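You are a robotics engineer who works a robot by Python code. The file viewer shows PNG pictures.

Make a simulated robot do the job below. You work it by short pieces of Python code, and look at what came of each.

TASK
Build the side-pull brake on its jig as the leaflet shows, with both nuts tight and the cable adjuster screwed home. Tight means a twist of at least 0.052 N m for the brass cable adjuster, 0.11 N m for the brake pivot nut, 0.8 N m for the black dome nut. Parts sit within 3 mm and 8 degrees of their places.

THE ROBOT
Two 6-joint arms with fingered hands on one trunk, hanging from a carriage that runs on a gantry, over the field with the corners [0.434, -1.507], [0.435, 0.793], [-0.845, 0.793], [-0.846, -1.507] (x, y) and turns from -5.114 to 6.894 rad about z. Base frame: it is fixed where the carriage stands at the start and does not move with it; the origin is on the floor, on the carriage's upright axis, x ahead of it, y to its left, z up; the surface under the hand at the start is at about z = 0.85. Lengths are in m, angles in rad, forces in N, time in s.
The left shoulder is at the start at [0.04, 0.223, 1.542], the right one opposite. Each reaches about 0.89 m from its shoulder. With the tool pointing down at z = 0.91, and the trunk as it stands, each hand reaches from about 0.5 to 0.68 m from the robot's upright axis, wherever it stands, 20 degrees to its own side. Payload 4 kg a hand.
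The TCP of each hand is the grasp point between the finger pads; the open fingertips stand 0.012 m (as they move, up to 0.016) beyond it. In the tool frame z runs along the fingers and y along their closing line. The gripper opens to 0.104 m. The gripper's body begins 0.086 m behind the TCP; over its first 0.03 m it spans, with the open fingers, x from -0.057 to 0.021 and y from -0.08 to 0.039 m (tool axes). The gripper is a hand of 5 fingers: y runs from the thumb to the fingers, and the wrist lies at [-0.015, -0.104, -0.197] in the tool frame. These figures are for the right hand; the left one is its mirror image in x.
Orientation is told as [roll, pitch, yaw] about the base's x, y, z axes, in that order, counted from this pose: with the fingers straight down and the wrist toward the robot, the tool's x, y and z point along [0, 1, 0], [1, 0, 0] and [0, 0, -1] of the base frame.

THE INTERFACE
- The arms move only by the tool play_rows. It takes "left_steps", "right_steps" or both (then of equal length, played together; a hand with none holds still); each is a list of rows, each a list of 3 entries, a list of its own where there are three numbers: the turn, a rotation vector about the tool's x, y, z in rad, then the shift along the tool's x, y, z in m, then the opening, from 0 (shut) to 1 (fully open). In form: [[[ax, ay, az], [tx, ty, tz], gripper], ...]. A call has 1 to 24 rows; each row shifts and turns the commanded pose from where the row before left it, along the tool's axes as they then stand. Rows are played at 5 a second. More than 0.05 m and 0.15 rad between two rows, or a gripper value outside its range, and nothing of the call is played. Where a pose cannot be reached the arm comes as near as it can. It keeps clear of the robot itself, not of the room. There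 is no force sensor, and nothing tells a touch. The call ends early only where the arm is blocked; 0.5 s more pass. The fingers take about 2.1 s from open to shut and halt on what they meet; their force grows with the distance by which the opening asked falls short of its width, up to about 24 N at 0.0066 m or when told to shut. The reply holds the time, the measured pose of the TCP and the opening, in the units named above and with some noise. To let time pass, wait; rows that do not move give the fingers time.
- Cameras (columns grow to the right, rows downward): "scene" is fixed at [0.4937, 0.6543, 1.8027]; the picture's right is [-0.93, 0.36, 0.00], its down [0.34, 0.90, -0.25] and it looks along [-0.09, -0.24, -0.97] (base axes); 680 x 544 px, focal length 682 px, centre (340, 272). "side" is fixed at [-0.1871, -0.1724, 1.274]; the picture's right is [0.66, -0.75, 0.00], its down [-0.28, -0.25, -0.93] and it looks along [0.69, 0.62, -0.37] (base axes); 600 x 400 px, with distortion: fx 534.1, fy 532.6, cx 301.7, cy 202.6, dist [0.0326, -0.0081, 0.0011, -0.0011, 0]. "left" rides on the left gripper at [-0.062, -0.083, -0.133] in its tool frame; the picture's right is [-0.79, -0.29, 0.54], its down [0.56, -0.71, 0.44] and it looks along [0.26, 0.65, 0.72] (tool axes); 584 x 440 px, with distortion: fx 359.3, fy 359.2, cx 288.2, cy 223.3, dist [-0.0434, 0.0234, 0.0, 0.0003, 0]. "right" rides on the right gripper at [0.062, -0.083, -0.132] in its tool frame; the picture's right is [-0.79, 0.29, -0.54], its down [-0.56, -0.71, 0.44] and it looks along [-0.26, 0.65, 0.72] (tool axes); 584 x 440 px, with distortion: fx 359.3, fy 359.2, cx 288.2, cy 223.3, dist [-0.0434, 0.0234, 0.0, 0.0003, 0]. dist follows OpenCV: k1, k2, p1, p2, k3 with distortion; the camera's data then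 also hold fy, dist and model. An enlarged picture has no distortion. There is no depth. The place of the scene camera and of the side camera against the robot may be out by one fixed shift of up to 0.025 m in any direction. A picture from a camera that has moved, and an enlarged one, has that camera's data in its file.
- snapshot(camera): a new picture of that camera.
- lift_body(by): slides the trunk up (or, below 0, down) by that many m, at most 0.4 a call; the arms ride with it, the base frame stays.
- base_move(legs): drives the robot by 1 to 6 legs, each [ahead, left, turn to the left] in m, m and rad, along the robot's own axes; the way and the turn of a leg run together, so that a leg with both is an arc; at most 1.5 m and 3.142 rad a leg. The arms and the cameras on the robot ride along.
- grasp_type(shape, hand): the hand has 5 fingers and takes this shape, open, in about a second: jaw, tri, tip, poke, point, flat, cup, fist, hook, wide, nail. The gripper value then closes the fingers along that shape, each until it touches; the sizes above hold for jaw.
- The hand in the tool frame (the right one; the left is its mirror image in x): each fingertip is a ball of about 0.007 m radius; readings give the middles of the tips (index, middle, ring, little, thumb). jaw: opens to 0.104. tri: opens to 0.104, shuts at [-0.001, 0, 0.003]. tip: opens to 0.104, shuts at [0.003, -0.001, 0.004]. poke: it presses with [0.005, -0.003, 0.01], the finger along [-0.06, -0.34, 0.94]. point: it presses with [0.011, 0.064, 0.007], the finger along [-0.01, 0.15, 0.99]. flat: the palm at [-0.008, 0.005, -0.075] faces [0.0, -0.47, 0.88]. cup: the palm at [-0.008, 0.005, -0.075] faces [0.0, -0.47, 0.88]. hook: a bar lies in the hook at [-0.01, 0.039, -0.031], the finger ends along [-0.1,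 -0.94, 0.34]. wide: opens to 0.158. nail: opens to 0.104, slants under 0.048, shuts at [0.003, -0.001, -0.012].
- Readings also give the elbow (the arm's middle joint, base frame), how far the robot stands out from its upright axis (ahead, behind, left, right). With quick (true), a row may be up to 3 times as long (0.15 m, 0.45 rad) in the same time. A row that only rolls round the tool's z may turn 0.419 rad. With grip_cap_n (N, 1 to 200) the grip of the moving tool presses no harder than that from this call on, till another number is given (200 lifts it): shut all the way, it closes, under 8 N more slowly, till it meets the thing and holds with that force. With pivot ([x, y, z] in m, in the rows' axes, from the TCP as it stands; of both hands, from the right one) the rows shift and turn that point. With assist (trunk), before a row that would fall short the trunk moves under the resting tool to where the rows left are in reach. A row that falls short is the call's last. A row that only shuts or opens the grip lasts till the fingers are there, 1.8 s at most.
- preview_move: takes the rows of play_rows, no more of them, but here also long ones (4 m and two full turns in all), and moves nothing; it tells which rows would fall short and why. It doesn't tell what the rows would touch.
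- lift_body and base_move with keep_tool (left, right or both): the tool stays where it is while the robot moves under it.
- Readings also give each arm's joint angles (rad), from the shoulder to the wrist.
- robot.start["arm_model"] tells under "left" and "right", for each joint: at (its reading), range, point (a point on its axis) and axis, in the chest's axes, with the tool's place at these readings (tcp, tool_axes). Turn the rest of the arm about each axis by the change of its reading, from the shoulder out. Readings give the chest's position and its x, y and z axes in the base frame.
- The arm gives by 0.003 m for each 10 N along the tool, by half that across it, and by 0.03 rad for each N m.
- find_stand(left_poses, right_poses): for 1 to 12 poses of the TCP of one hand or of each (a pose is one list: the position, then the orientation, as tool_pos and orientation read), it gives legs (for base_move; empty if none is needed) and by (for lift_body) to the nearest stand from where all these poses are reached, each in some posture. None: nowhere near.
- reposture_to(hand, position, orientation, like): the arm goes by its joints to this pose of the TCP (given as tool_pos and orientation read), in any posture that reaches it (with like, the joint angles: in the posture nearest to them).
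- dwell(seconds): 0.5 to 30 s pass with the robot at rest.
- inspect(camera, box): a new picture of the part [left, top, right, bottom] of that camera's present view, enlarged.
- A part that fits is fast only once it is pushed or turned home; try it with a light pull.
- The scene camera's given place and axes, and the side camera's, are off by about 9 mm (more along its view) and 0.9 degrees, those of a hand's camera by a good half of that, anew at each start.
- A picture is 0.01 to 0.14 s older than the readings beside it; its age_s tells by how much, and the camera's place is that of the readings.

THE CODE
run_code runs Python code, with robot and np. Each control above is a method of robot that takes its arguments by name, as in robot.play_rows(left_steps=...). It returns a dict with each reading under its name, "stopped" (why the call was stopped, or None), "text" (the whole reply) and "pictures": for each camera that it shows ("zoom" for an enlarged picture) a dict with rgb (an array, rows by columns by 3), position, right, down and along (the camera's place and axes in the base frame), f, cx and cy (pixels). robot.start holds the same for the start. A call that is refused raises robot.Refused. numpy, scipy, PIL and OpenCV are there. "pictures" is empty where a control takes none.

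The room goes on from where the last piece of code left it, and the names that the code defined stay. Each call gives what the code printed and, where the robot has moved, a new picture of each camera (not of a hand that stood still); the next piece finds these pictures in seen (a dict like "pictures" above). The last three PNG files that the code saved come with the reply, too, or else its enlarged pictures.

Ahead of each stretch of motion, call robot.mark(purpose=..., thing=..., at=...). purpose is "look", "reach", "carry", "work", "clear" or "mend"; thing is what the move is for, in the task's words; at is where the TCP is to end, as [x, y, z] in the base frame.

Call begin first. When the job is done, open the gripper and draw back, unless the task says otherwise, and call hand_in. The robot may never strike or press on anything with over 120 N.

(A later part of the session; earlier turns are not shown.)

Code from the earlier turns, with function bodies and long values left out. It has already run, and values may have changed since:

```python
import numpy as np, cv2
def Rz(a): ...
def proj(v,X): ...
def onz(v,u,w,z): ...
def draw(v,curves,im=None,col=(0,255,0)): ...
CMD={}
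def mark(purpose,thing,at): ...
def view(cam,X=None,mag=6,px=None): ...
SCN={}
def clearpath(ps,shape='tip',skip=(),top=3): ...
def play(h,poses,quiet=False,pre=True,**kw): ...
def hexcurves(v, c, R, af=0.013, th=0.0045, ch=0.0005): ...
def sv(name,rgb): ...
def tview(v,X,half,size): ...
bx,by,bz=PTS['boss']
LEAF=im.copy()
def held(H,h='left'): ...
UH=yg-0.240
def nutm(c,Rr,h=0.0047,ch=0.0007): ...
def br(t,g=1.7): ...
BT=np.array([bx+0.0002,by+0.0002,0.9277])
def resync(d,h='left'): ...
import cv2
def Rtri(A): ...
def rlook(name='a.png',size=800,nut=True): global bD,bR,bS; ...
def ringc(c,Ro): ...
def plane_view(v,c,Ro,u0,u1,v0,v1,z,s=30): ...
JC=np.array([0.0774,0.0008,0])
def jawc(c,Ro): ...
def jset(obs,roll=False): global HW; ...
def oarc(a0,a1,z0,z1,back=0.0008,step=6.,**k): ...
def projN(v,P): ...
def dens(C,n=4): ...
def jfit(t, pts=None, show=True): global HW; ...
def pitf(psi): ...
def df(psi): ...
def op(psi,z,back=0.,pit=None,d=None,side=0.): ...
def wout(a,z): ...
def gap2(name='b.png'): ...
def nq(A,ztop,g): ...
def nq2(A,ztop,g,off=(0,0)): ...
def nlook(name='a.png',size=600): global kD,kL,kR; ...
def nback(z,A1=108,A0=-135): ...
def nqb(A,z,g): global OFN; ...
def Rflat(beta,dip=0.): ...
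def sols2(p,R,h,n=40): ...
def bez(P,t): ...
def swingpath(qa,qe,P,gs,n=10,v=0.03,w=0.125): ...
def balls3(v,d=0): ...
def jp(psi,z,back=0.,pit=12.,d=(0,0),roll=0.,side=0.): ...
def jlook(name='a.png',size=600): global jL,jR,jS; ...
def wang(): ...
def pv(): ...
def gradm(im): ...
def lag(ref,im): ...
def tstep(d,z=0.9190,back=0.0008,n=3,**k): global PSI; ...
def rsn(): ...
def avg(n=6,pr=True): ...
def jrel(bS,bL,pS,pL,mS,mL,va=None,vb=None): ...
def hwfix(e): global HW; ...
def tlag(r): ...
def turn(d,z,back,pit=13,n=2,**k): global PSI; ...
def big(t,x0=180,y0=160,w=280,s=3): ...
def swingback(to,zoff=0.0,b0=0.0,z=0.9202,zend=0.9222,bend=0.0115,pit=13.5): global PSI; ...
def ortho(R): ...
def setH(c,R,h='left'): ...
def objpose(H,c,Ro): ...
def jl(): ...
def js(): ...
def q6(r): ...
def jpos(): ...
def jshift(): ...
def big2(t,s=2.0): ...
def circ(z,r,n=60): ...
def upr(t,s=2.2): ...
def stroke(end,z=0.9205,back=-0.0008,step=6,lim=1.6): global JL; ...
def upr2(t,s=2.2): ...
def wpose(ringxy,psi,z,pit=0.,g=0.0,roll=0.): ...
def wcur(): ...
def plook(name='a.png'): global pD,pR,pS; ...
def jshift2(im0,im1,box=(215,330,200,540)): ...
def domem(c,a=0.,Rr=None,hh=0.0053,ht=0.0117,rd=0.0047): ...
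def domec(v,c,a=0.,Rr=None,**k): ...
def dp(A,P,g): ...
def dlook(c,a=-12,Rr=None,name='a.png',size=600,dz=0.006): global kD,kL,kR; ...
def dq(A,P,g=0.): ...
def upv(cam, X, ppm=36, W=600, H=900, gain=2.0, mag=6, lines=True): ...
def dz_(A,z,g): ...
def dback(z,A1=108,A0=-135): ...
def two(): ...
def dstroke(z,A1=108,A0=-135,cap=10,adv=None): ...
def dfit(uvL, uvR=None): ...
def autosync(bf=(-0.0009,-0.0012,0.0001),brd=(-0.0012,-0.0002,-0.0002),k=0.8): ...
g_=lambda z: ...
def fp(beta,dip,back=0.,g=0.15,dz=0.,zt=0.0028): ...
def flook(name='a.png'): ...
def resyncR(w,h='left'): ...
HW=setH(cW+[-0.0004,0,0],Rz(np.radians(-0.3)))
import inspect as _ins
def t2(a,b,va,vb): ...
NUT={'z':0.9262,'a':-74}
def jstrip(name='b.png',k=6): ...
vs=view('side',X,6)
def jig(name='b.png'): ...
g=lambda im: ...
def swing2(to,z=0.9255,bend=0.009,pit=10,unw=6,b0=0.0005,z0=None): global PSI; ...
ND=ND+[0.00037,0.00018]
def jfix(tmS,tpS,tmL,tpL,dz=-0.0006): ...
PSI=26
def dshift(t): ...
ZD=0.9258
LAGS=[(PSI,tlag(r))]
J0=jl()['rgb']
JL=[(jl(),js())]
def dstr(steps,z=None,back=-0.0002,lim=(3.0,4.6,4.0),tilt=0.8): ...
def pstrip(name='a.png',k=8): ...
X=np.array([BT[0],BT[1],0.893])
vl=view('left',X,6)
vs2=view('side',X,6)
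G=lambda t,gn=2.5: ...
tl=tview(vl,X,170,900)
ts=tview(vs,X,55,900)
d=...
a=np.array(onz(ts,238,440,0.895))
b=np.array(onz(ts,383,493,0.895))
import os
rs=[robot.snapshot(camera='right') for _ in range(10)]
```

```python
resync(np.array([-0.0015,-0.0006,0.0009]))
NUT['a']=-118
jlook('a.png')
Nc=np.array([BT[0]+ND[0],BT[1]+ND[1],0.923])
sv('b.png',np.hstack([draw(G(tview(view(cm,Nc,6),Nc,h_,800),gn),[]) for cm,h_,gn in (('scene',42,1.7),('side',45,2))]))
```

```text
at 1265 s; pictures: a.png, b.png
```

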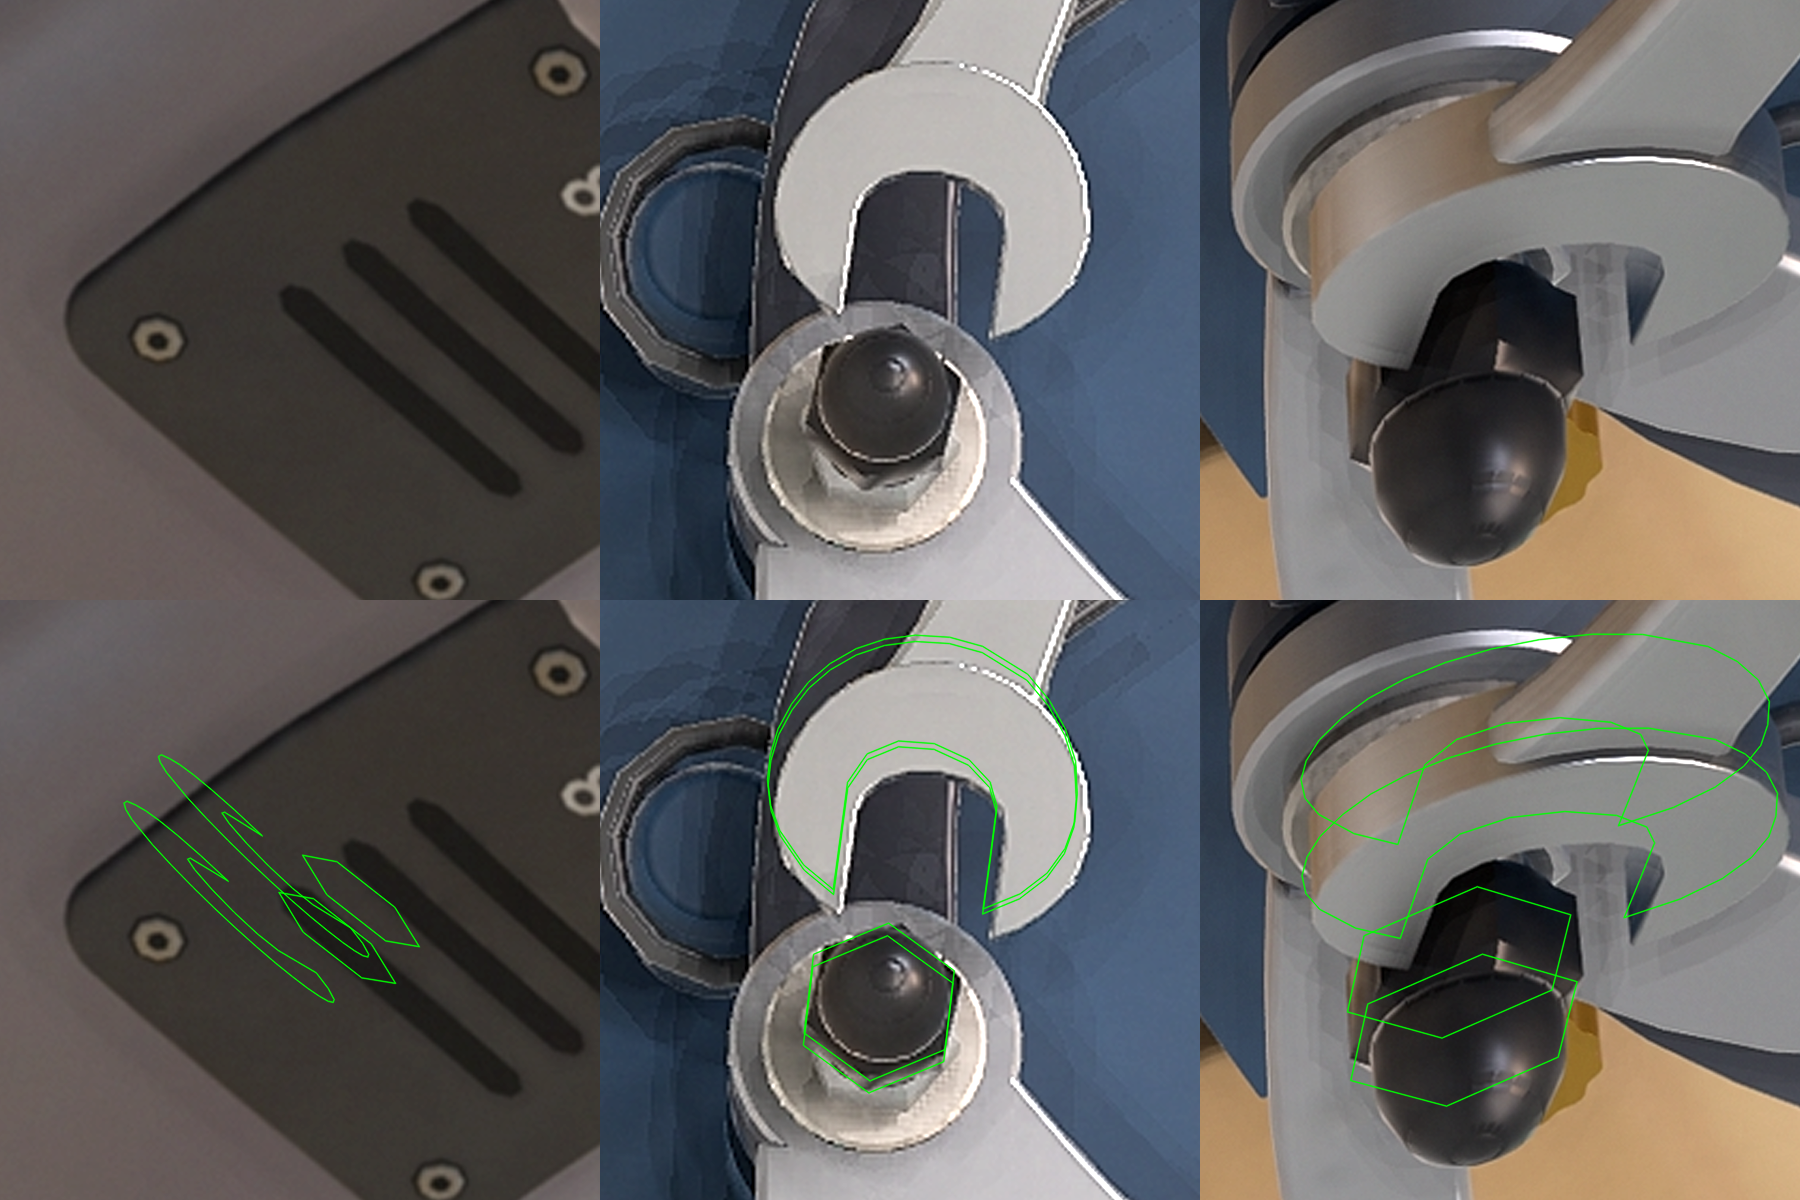

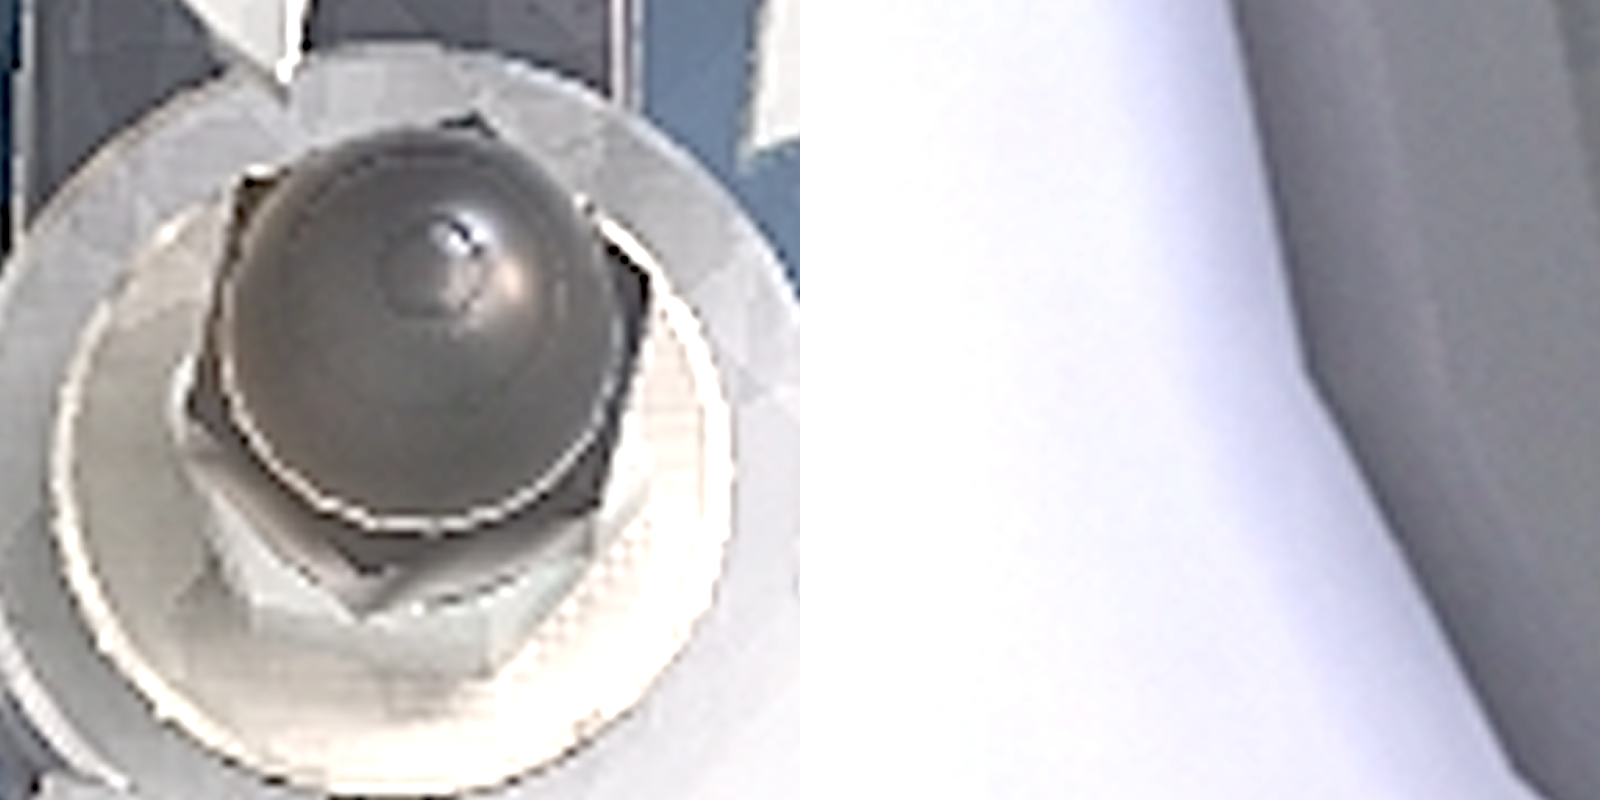

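```python
from scipy.ndimage import map_coordinates as mapc, gaussian_filter as gf
def dens(P,step=0.0004):
    out=[]
    for a,b in zip(P[:-1],P[1:]):
        n=max(1,int(np.linalg.norm(b-a)/step)); out+=[a+(b-a)*t for t in (np.arange(n)+0.5)/n]
    return np.array(out)
def edgefit(t,P,R_=80):
    U=np.array([proj(t,x) for x in P]); Tn=np.gradient(U,axis=0); Nn=np.c_[-Tn[:,1],Tn[:,0]]; Nn/=np.linalg.norm(Nn,axis=1)[:,None]+1e-9
    im=t['rgb'].astype(np.float32); gx=[gf(im[...,k],2.0,order=(0,1)) for k in range(3)]; gy=[gf(im[...,k],2.0,order=(1,0)) for k in range(3)]
    def sc(D):
        uu=U[None,:,0]+D[:,:1]; ww=U[None,:,1]+D[:,1:]
        e=sum(np.abs(mapc(gx[k],[ww,uu],order=1)*Nn[:,0]+mapc(gy[k],[ww,uu],order=1)*Nn[:,1]) for k in range(3))
        return np.minimum(e,9).mean(1)
    g=np.arange(-R_,R_+1,3.); D=np.array([(a,b) for a in g for b in g]); s=sc(D); d=D[s.argmax()]
    g=np.arange(-3,3.1,1.); D=d+np.array([(a,b) for a in g for b in g]); s=sc(D); return D[s.argmax()],s.max()
def hexang():
    t=js(); im=gf(cv2.cvtColor(t['rgb'],cv2.COLOR_RGB2GRAY).astype(np.float32),2); m=dshift(t)
    C=np.array([DC0[0]+m[0]*1e-3,DC0[1]+m[1]*1e-3,NUT['z']+0.0019]); an=np.arange(0,360,1.)
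    pr=np.zeros(360)
    for r_ in (0.0051,0.0053,0.0055):
        U=np.array([proj(t,C+r_*np.array([np.cos(np.radians(a)),np.sin(np.radians(a)),0])) for a in an]); pr+=np.minimum(mapc(im,[U[:,1],U[:,0]],order=1),130)
    k=np.array([np.cos(np.radians(a-69))<0.35 for a in an])*1.
    w=np.hanning(1)*k; z=np.sum(-(pr-np.sum(pr*w)/w.sum())*w*np.exp(6j*np.radians(an))); return np.degrees(np.angle(z))/6%60,C
DC0=np.array([BT[0]+ND[0],BT[1]+ND[1]])
def autofit(name='a.png',apply=True,zb=-0.0007):
    global jS,jL,ND
    a,C=hexang(); ND=C[:2]-BT[:2]
    c,Ro=held(HW); X=(c+Ro@[UH,0,0]+np.array([C[0],C[1],NUT['z']]))/2
    jS,jL=[tview(view(cm,X,6),X,h_,600) for cm,h_ in (('scene',95),('left',140))]
    P=dens(jawc(c,Ro)[0]); J=c+Ro@[0.079,0.001,0.00225]
    dS,sS=edgefit(jS,P,60); dL,sL=edgefit(jL,P,90)
    uS=np.array(proj(jS,J))+dS; uL=np.array(proj(jL,J))+dL
    z=t2(uS,uL,jS,jL)[2]+zb; e=np.array(onz(jS,*uS,z))-J
    print('hex',round(a,1),'ND',(ND*1e3).round(2),'dS',dS,round(sS,1),'dL',dL,round(sL,1),'e',(e*1e3).round(1))
    if apply: hwfix(e); c,Ro=held(HW)
    NUT['a']=a; cur=jawc(c,Ro)[:1]+nutm(np.array([C[0],C[1],NUT['z']]),Rz(np.radians(a)),ch=0.00055)[:1]
    global AF; AF=np.hstack([draw(br(t,1.4),cur) for t in (jS,jL)]); sv(name,AF); return a,e,sS,sL
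autofit(apply=False)
```

```text
hex 57.1 ND [-0.1  -0.03] dS [11. 30.] 8.7 dL [12. 30.] 6.6 e [ 0.   2.2 -0.6]
at 1265 s; pictures: a.png
```

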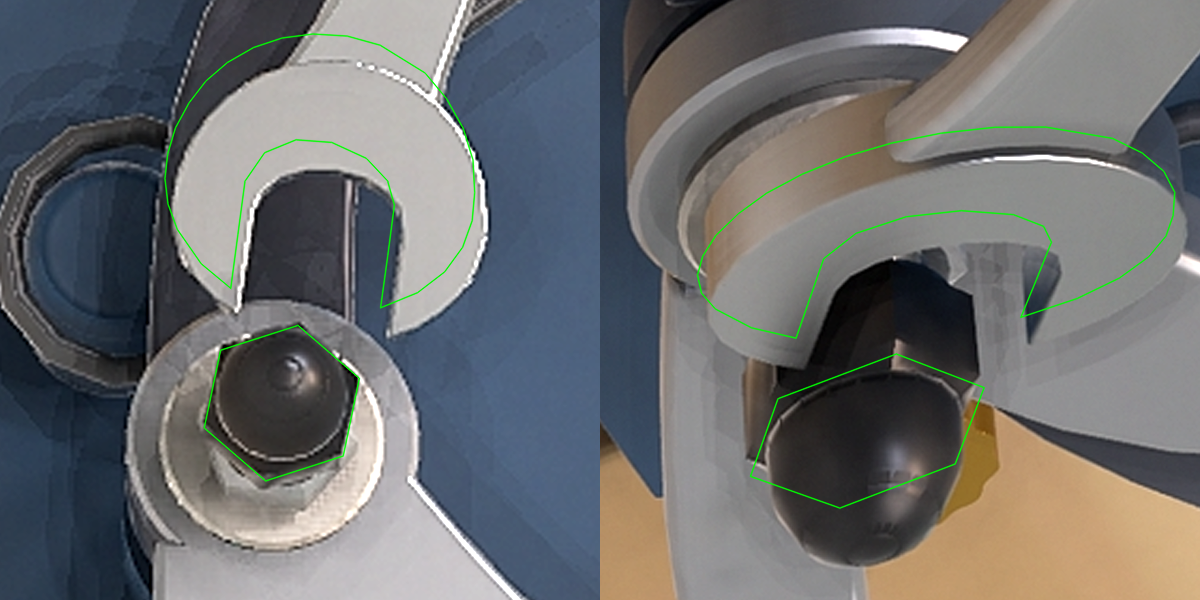

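```python
def engage():
    global PSI,J0,JL,LAGS
    a,e,sS,sL=autofit('c.png')
    if sS<6.5 or sL<4.5 or np.linalg.norm(e)>0.005: raise RuntimeError('fit')
    to=(a-15-PSI+30)%60-30+PSI
    if to>52: raise RuntimeError('psi')
    c,Ro=held(HW); J=c+Ro@JC; f=np.radians(PSI+15); b0=(np.r_[BT[:2]+ND,J[2]]-J)@[np.cos(f),np.sin(f),0]
    n=max(2,int(abs(to-PSI)/3)+1)
    ps=[jp(PSI+(to-PSI)*t,ZD,back=b0+(0.0088-b0)*t,pit=10) for t in np.linspace(0,1,n+1)[1:]]
    ps+=[jp(to,ZD,back=b,pit=10) for b in (0.0078,0.0065,0.005,0.003,0.001,0.0002,0.0002)]
    r=play('left',ps,True); PSI=round(to,1); LAGS=[(PSI,tlag(r))]; J0=jl()['rgb']; JL=[(jl(),js())]; m=dshift(JL[-1][1]); print(LAGS,m)
    if LAGS[0][1][2]<-2.2 or np.hypot(*(m[:2]-(BT[:2]+ND-DC0)*1e3))>0.7: raise RuntimeError('engage')
def dstr(end,back=0.0002,lim=(2.6,4.2,3.2),tilt=1.0,step=6,first=9):
    k=0
    while PSI-end>0.5:
        d=min(first if k==0 else step,PSI-end); k+=1
        L=turn(d,ZD,back,pit=10); s=jshift(); JL.append((jl(),js())); m=dshift(JL[-1][1]); print('   ',s,'dome',m)
        if L[0]>lim[0] or L[1]>lim[1] or s[0]>lim[2] or np.hypot(*m[:2])>tilt: print('stop'); return False
    return True
ZD=0.9260
engage(); ok=dstr(-26)
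jlook('a.png'); pstrip('b.png',12)
```

```text
hex 57.1 ND [-0.1  -0.03] dS [11. 30.] 8.7 dL [12. 30.] 6.7 e [ 0.   2.2 -0.6]
[(np.float64(42.1), array([-1. , -1.8,  0.5, -1.3]))] [-0.31  0.3   0.89]
psi 33.1 lag fk,read | in, z [-0.2  0.7  0.5 -0.2]
    (1.25, 0.04, 0.9) dome [-0.3   0.34  0.89]
psi 27.1 lag fk,read | in, z [-0.1 -0.3 -0.  -0.7]
    (0.66, -0.08, 0.91) dome [-0.43  0.35  0.89]
psi 21.1 lag fk,read | in, z [-0.   1.1  0.2 -0.3]
    (1.02, -0.39, 0.88) dome [-0.29  0.48  0.91]
psi 15.100000000000001 lag fk,read | in, z [-0.3  0.3  0.1 -0.3]
    (1.45, -0.12, 0.85) dome [-0.29  0.48  0.87]
psi 9.100000000000001 lag fk,read | in, z [ 0.3  1.5 -0.  -1. ]
    (1.6, 0.23, 0.82) dome [-0.35  0.45  0.87]
psi 3.1000000000000014 lag fk,read | in, z [ 0.8  2.  -0.2 -1.4]
    (1.88, 0.7, 0.81) dome [-0.43  0.62  0.9 ]
psi -2.8999999999999986 lag fk,read | in, z [ 1.7  2.5 -0.8 -1.3]
    (2.34, 0.7, 0.77) dome [-0.3   0.71  0.82]
psi -8.899999999999999 lag fk,read | in, z [ 1.1  1.8 -0.3 -0.4]
    (2.23, 0.16, 0.74) dome [-0.28  0.75  0.81]
psi -14.899999999999999 lag fk,read | in, z [ 1.   1.9 -0.4 -1.9]
    (2.5, 0.78, 0.74) dome [-0.3   0.71  0.8 ]
psi -20.9 lag fk,read | in, z [-0.1  1.2  0.5 -0.5]
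    (1.8, 0.62, 0.74) dome [-0.27  0.42  0.81]
psi -26.0 lag fk,read | in, z [-0.2  1.2 -0.9 -1.6]
    (1.25, 0.47, 0.73) dome [-0.12  0.32  0.84]
at 1277 s; pictures: scene, left, side, c.png, a.png, b.png
```

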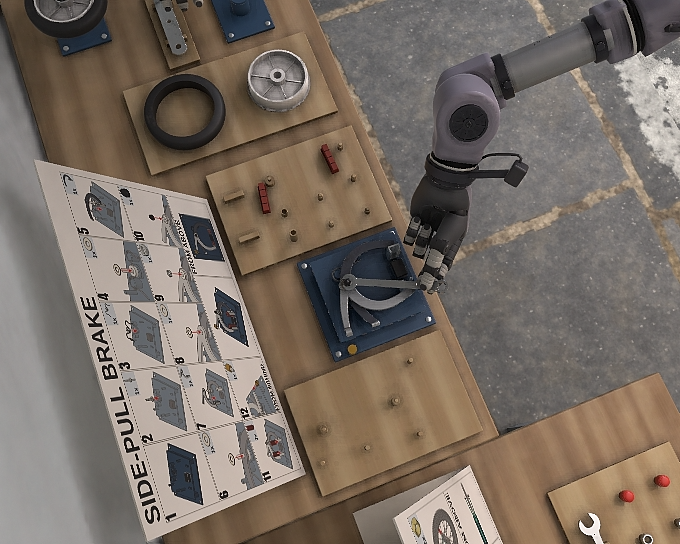

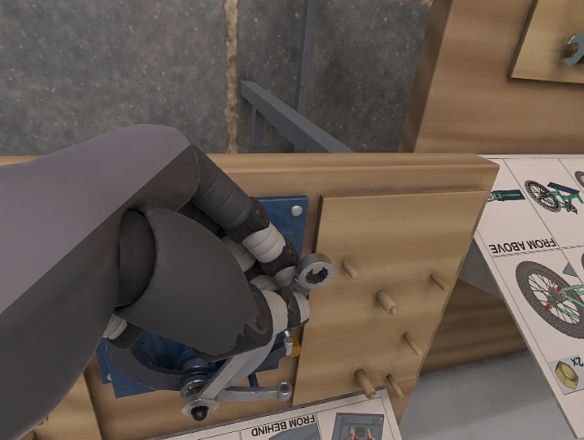

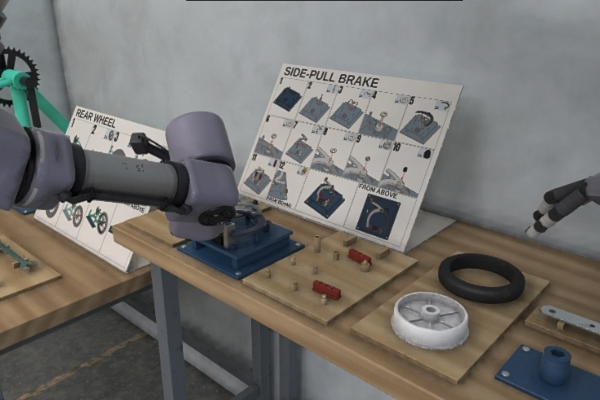

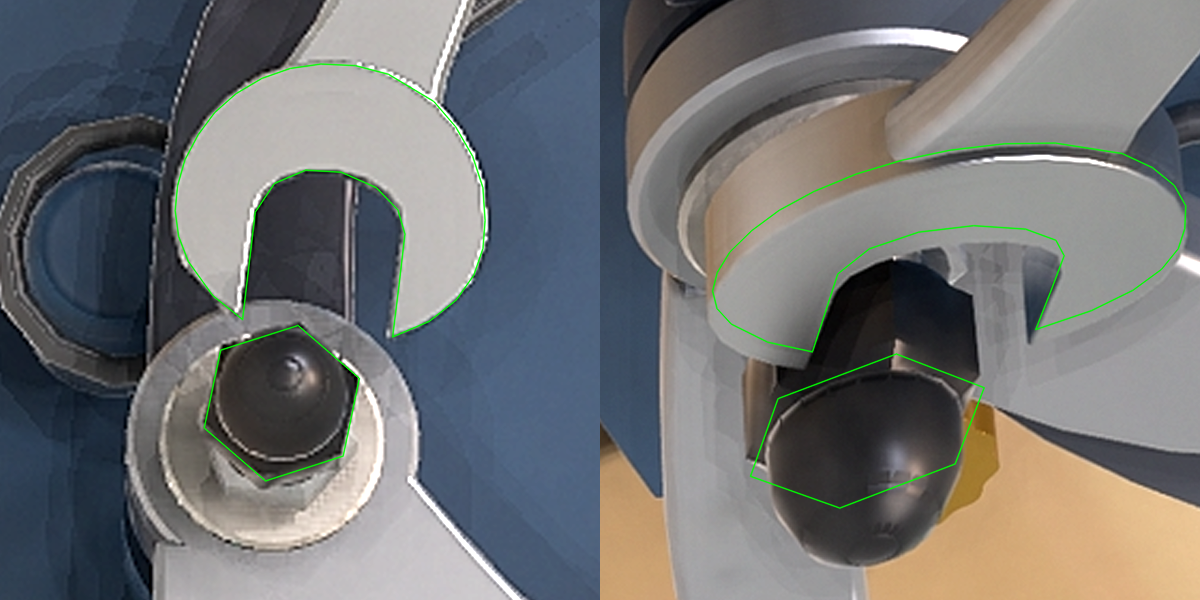

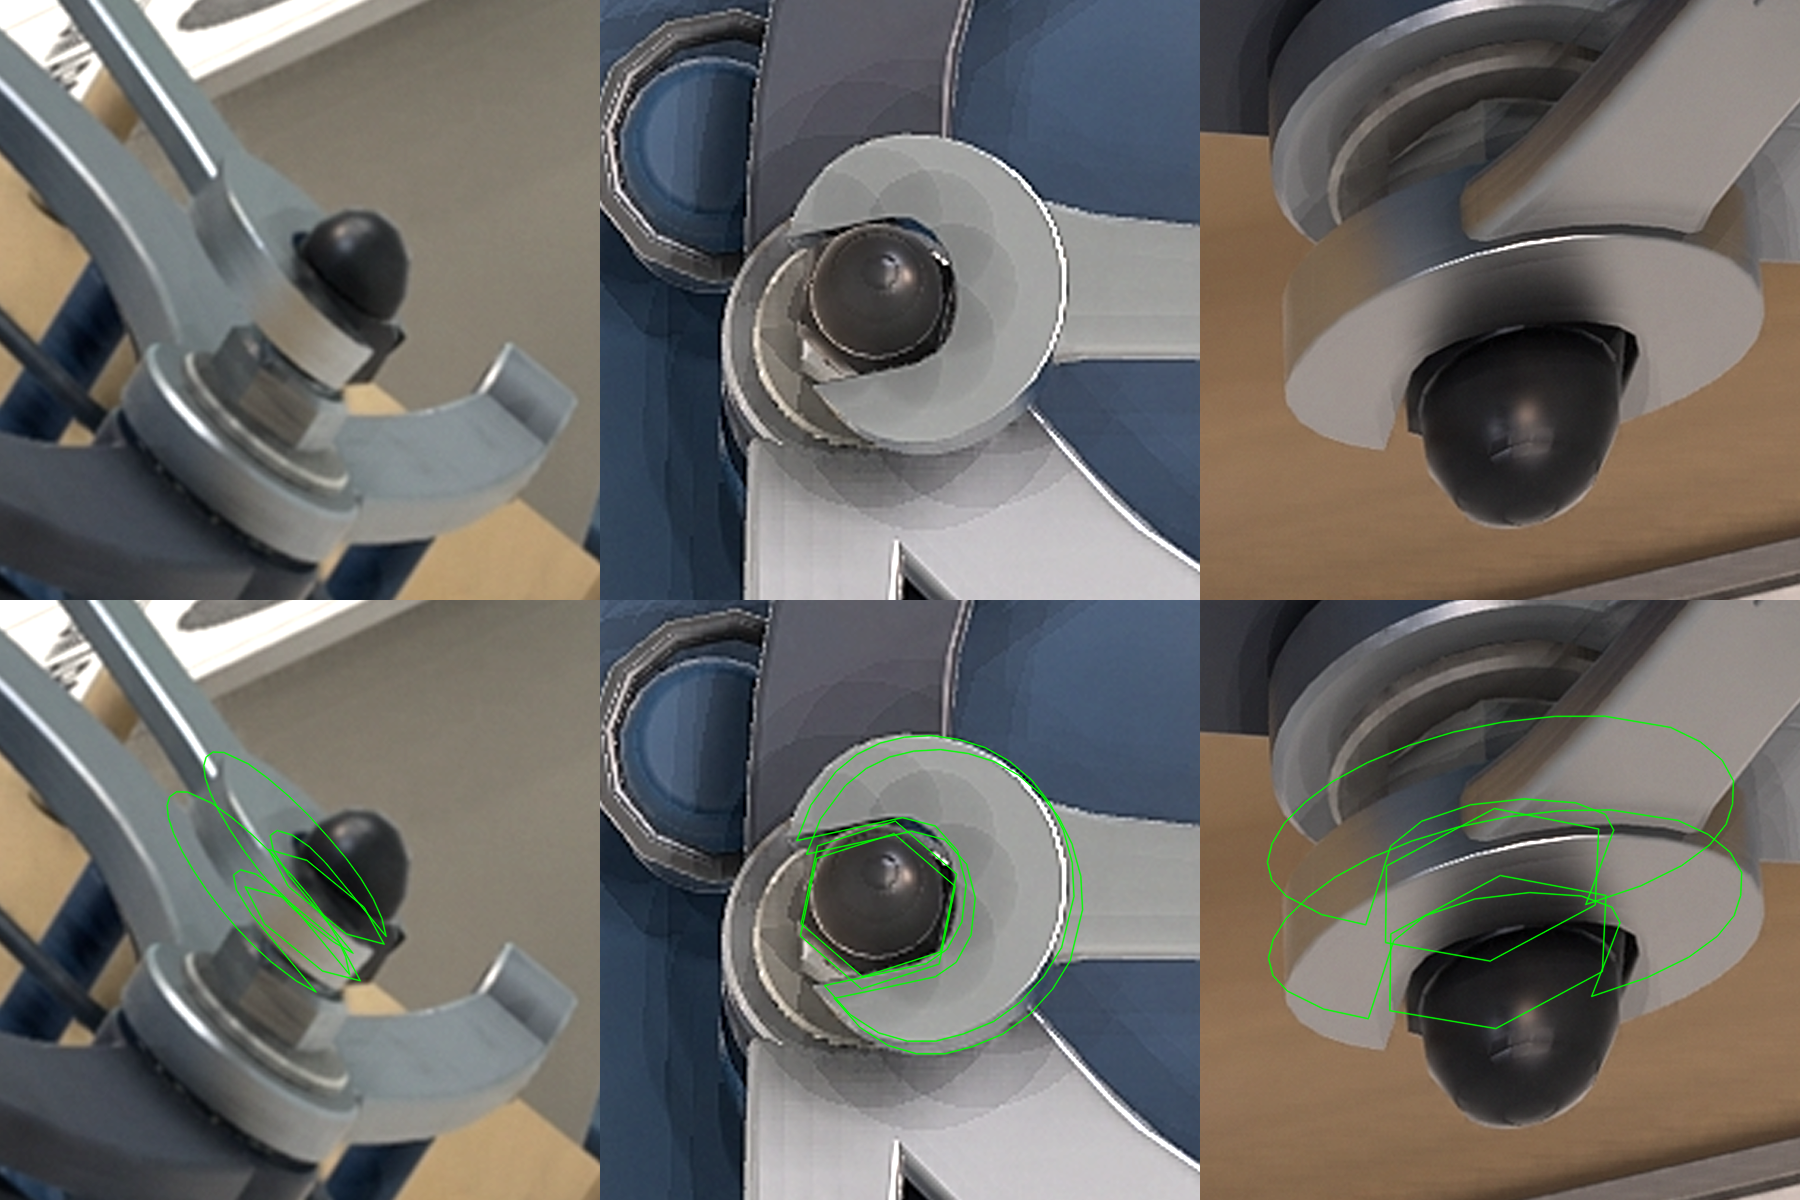

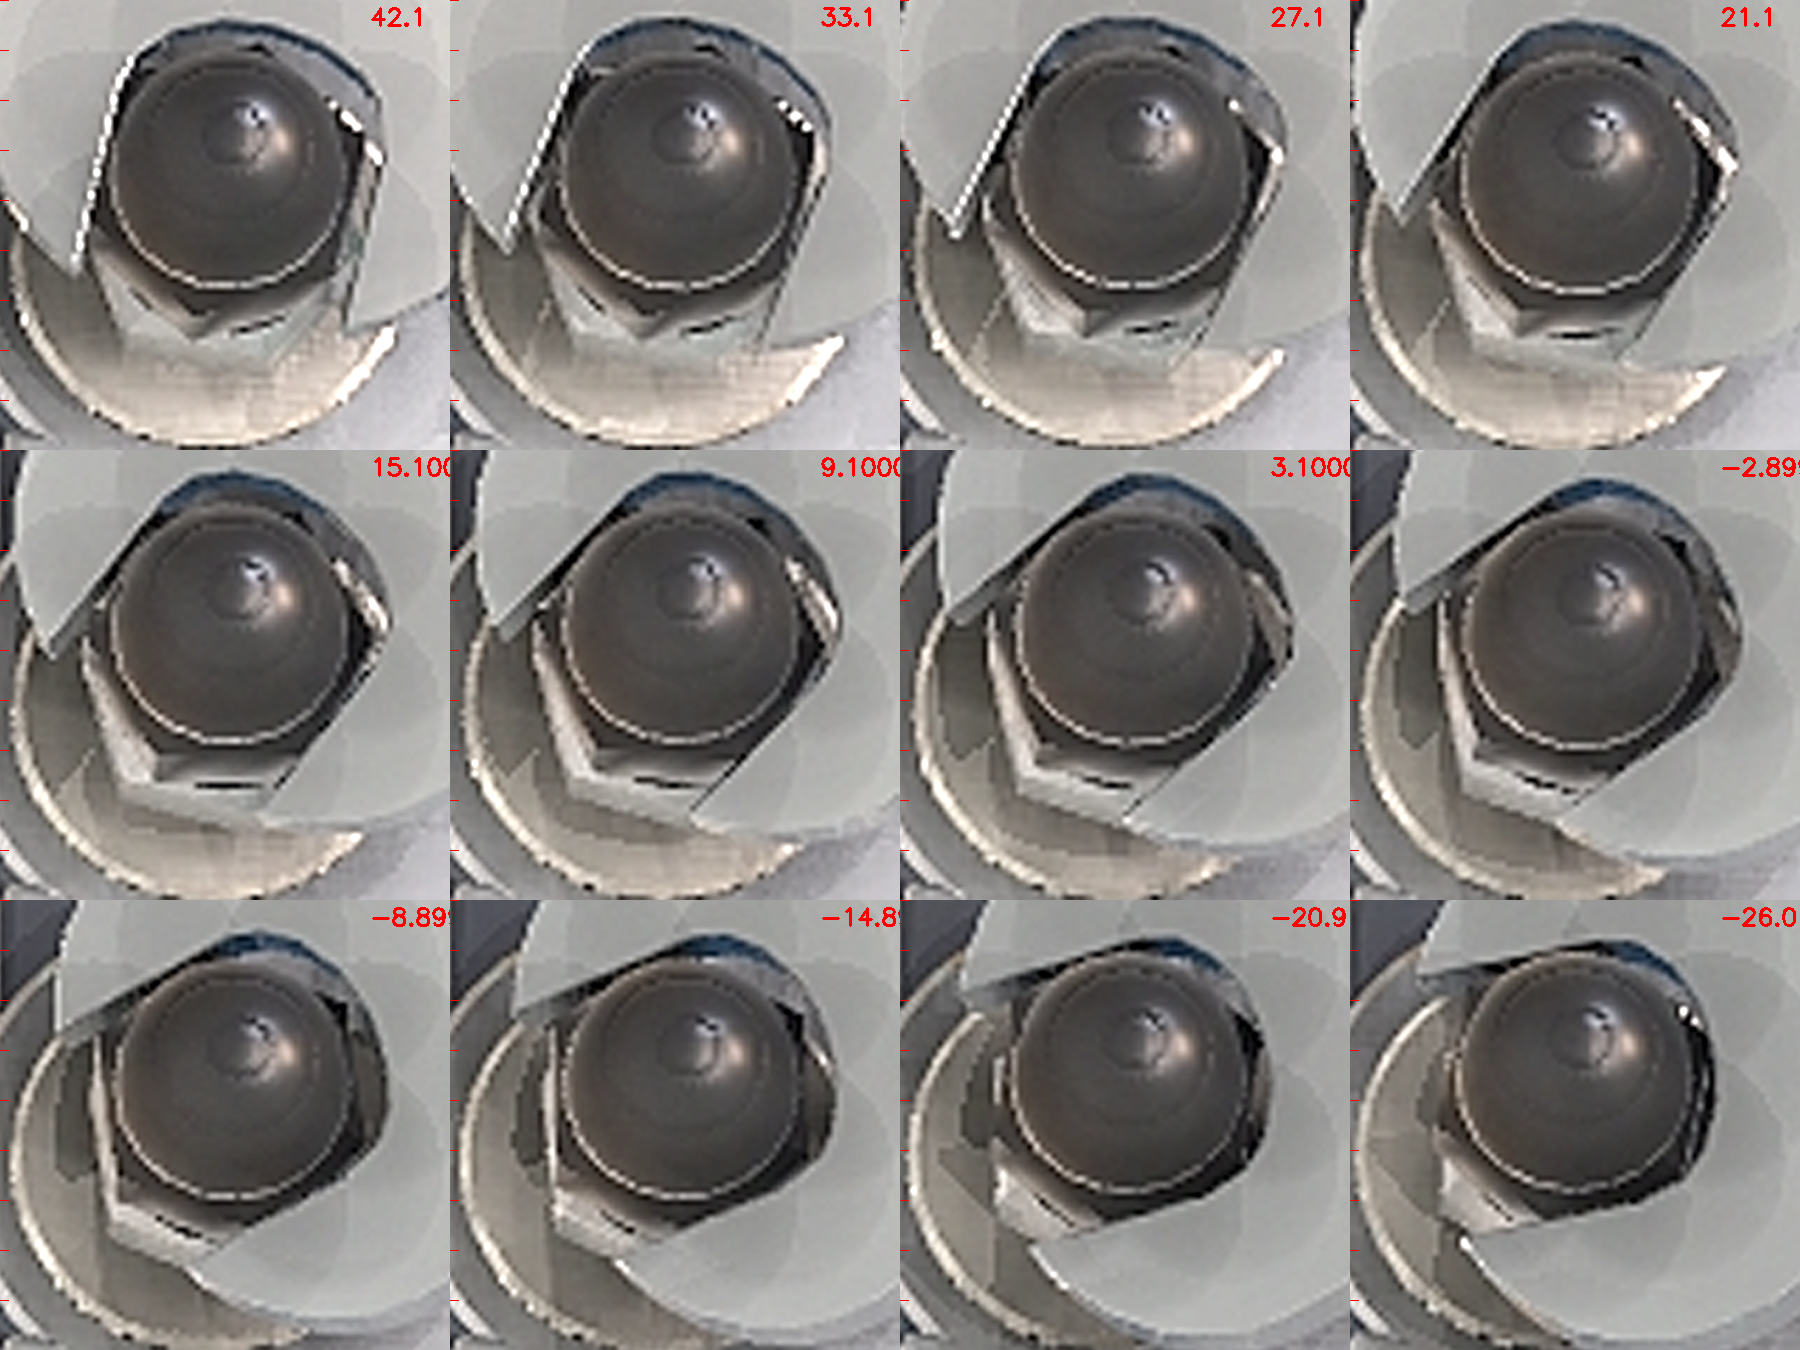

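```python
a=robot.inspect(camera='scene',box=[200,350,290,440])['pictures']['zoom']['rgb']
b=robot.inspect(camera='scene',box=[130,190,220,280])['pictures']['zoom']['rgb']
c_=robot.inspect(camera='side',box=[290,135,420,235])['pictures']['zoom']['rgb']
sv('a.png',np.hstack([cv2.resize(np.ascontiguousarray(np.rot90(x,-1)),(900,900),interpolation=cv2.INTER_CUBIC) for x in (a,b)]))
sv('b.png',cv2.resize(c_,None,fx=2.4,fy=2.4,interpolation=cv2.INTER_CUBIC))
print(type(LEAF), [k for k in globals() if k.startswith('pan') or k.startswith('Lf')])
```

```text
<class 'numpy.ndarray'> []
at 1277 s; pictures: a.png, b.png
```

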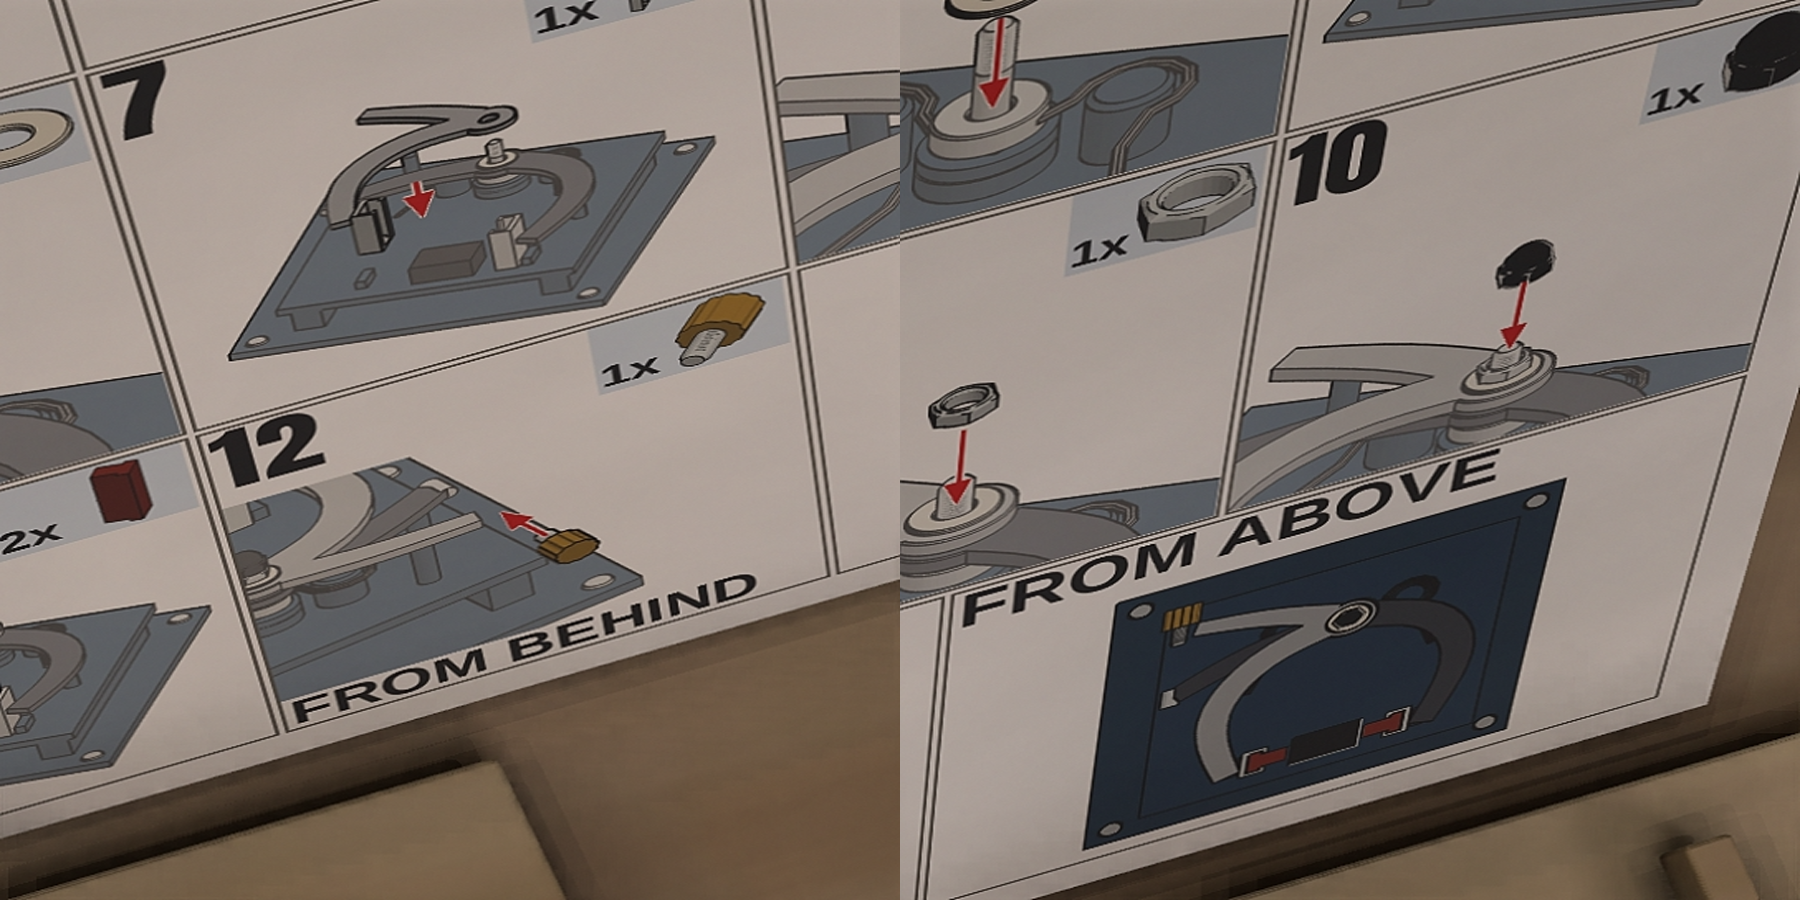

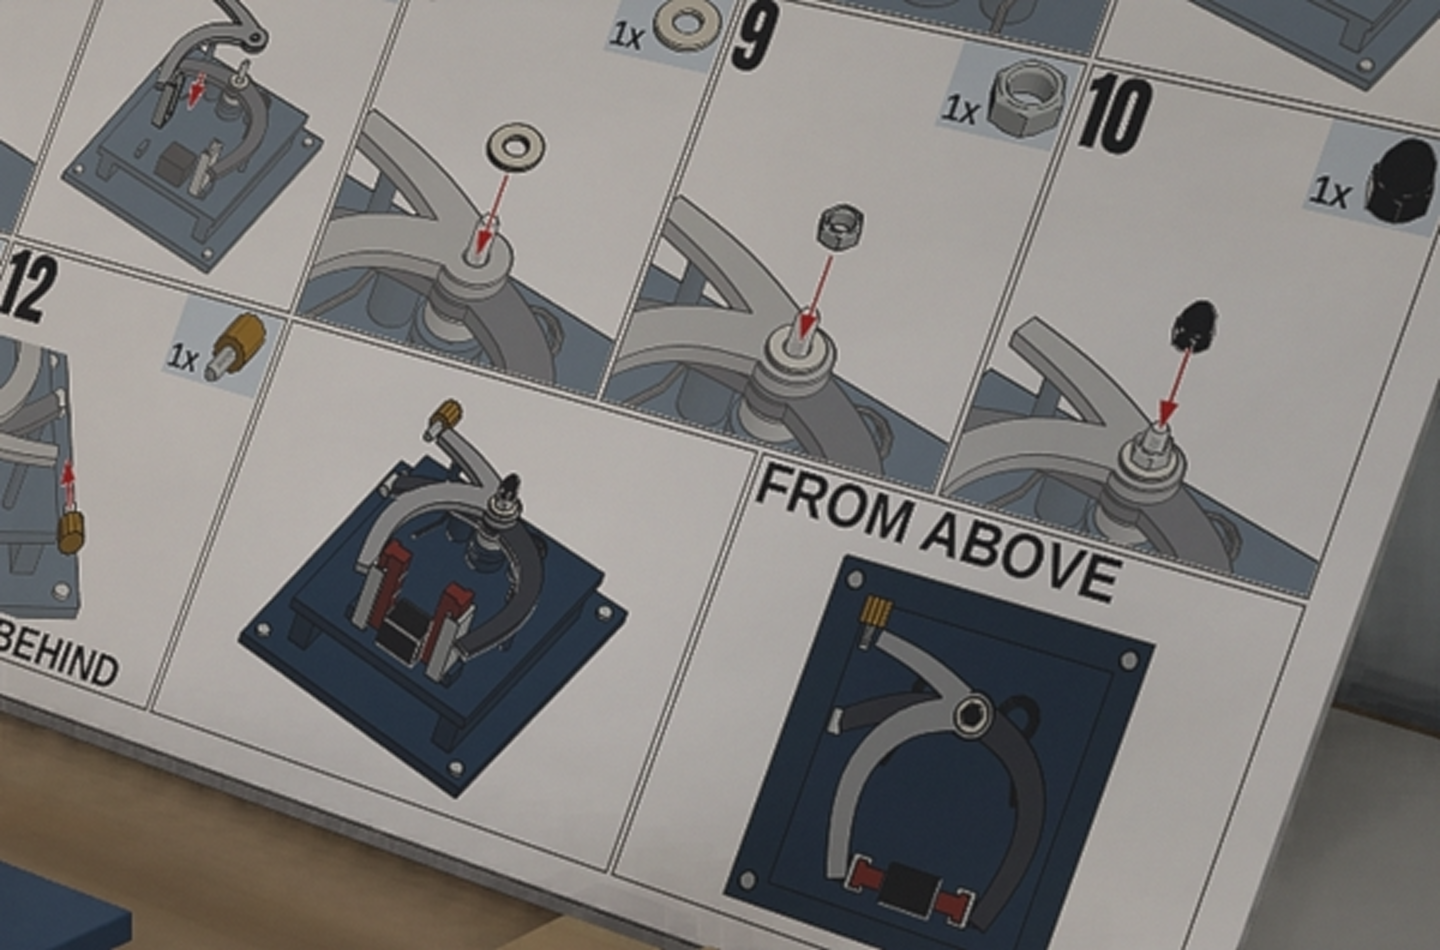

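```python
X=np.array([BT[0],BT[1],0.893])
vl2=view('left',X,6); vs2=view('side',X,6); vr2=view('right',X,6)
def hx(a,z,r_=0.0075): return np.array([[BT[0]+r_*np.cos(np.radians(a+60*k)),BT[1]-0.0002+r_*np.sin(np.radians(a+60*k)),z] for k in range(7)])
t1=G(tview(vl,X,110,600)); t2_=G(tview(vl2,X,110,600)); t3=G(tview(vs2,X,55,600),1.8)
t4=G(tview(vr2,X,80,600),2.5)
sv('a.png',np.vstack([np.hstack([draw(t,[]) for t in (t1,t2_,t3)]),np.hstack([draw(t,[hx(30,0.895)]) for t in (t1,t2_)]+[draw(t4,[])])]))
```

```text
at 1277 s; pictures: a.png
```

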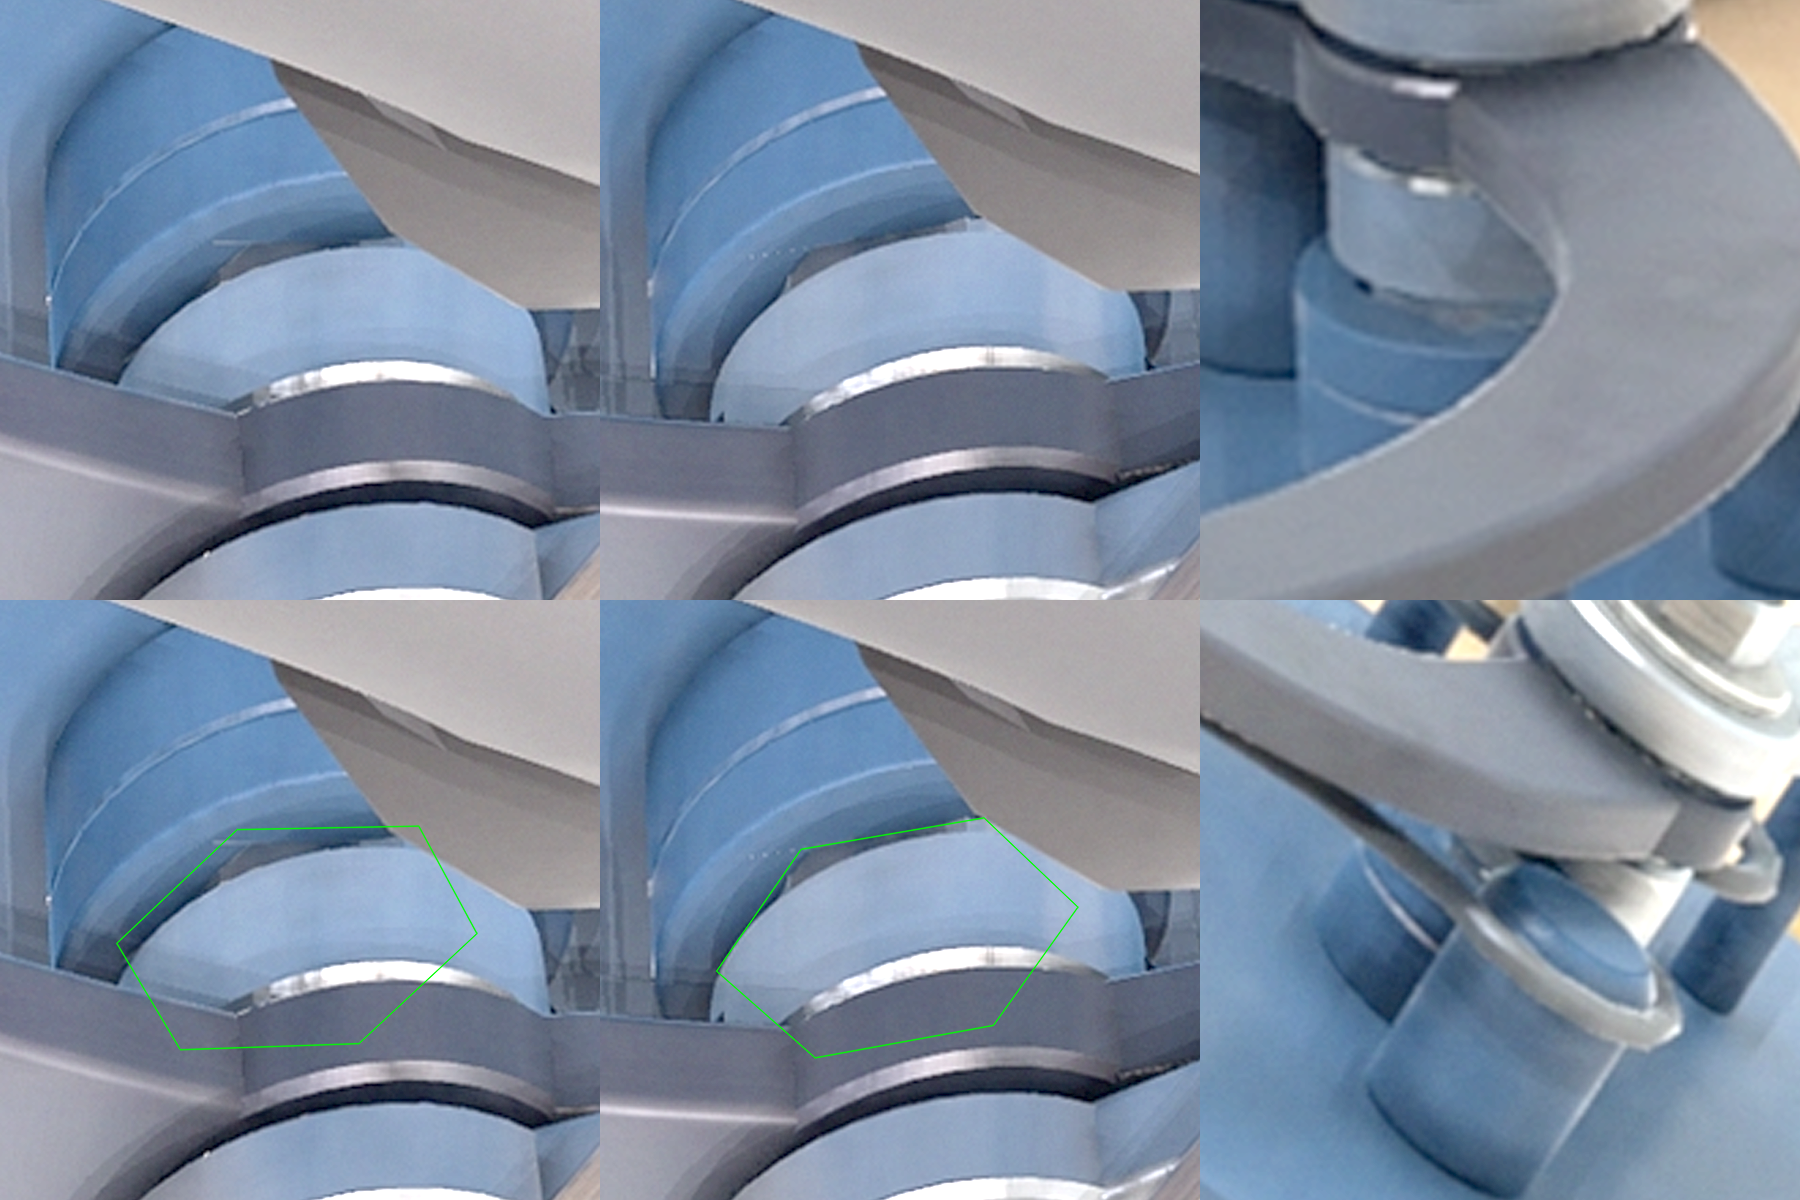

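```python
ps=[jp(PSI+7*f,ZD,back=b,pit=10) for f,b in ((0.45,0.0005),(0.8,0.0015),(1,0.004),(1.1,0.008),(1.3,0.012))]
a0=PSI+9.1; tt=np.linspace(0,1,12)[1:]; tt=tt*tt*(3-2*tt)*0.5+0.5*tt
k=lambda t:max(0,(t-0.8)/0.2)
ps+=[jp(a0+(46-a0)*t,ZD+(0.9222-ZD)*t*t,back=0.0135+(0.0118-0.0135)*k(t),pit=10+3.5*min(1,t*1.4)) for t in tt]; ps+=[ps[-1]]
print(clearpath(ps,'tri',skip=('wrench','ring','dome','bolt')))
mark('work','brake pivot nut (check and tighten with the wrench)',ps[-1][0])
r=play('left',ps); PSI=46.
autofit('a.png',apply=False)
Nc=np.array([BT[0]+ND[0],BT[1]+ND[1],0.923])
t=G(tview(view('scene',Nc,6),Nc,42,800),1.5)
sv('b.png',np.hstack([draw(t,[]),draw(t,nutm(np.r_[Nc[:2],0.9185],Rz(np.radians(4)),ch=0.00055)[:2])]))
```

```text
[(6.4, 'middle', 'hL', 0), (10.8, 'middle', 'lt7', 0), (14.2, 'little', 'hD', 0)]
left623 t 1280.7 cmd [0.3189 0.376  0.9465] rpy [ -43.4   69.8 -105.7] w 0.0 | read-cmd [-0.8 -0.9 -1.9] fk-cmd [ 0.2 -2.7 -0.3] rot [0. 4. 3.] 
hex 55.3 ND [-0.13  0.02] dS [16. -7.] 8.5 dL [20. 19.] 6.3 e [-1.2  0.1  0.6]
at 1281 s; pictures: scene, left, side, a.png, b.png
```

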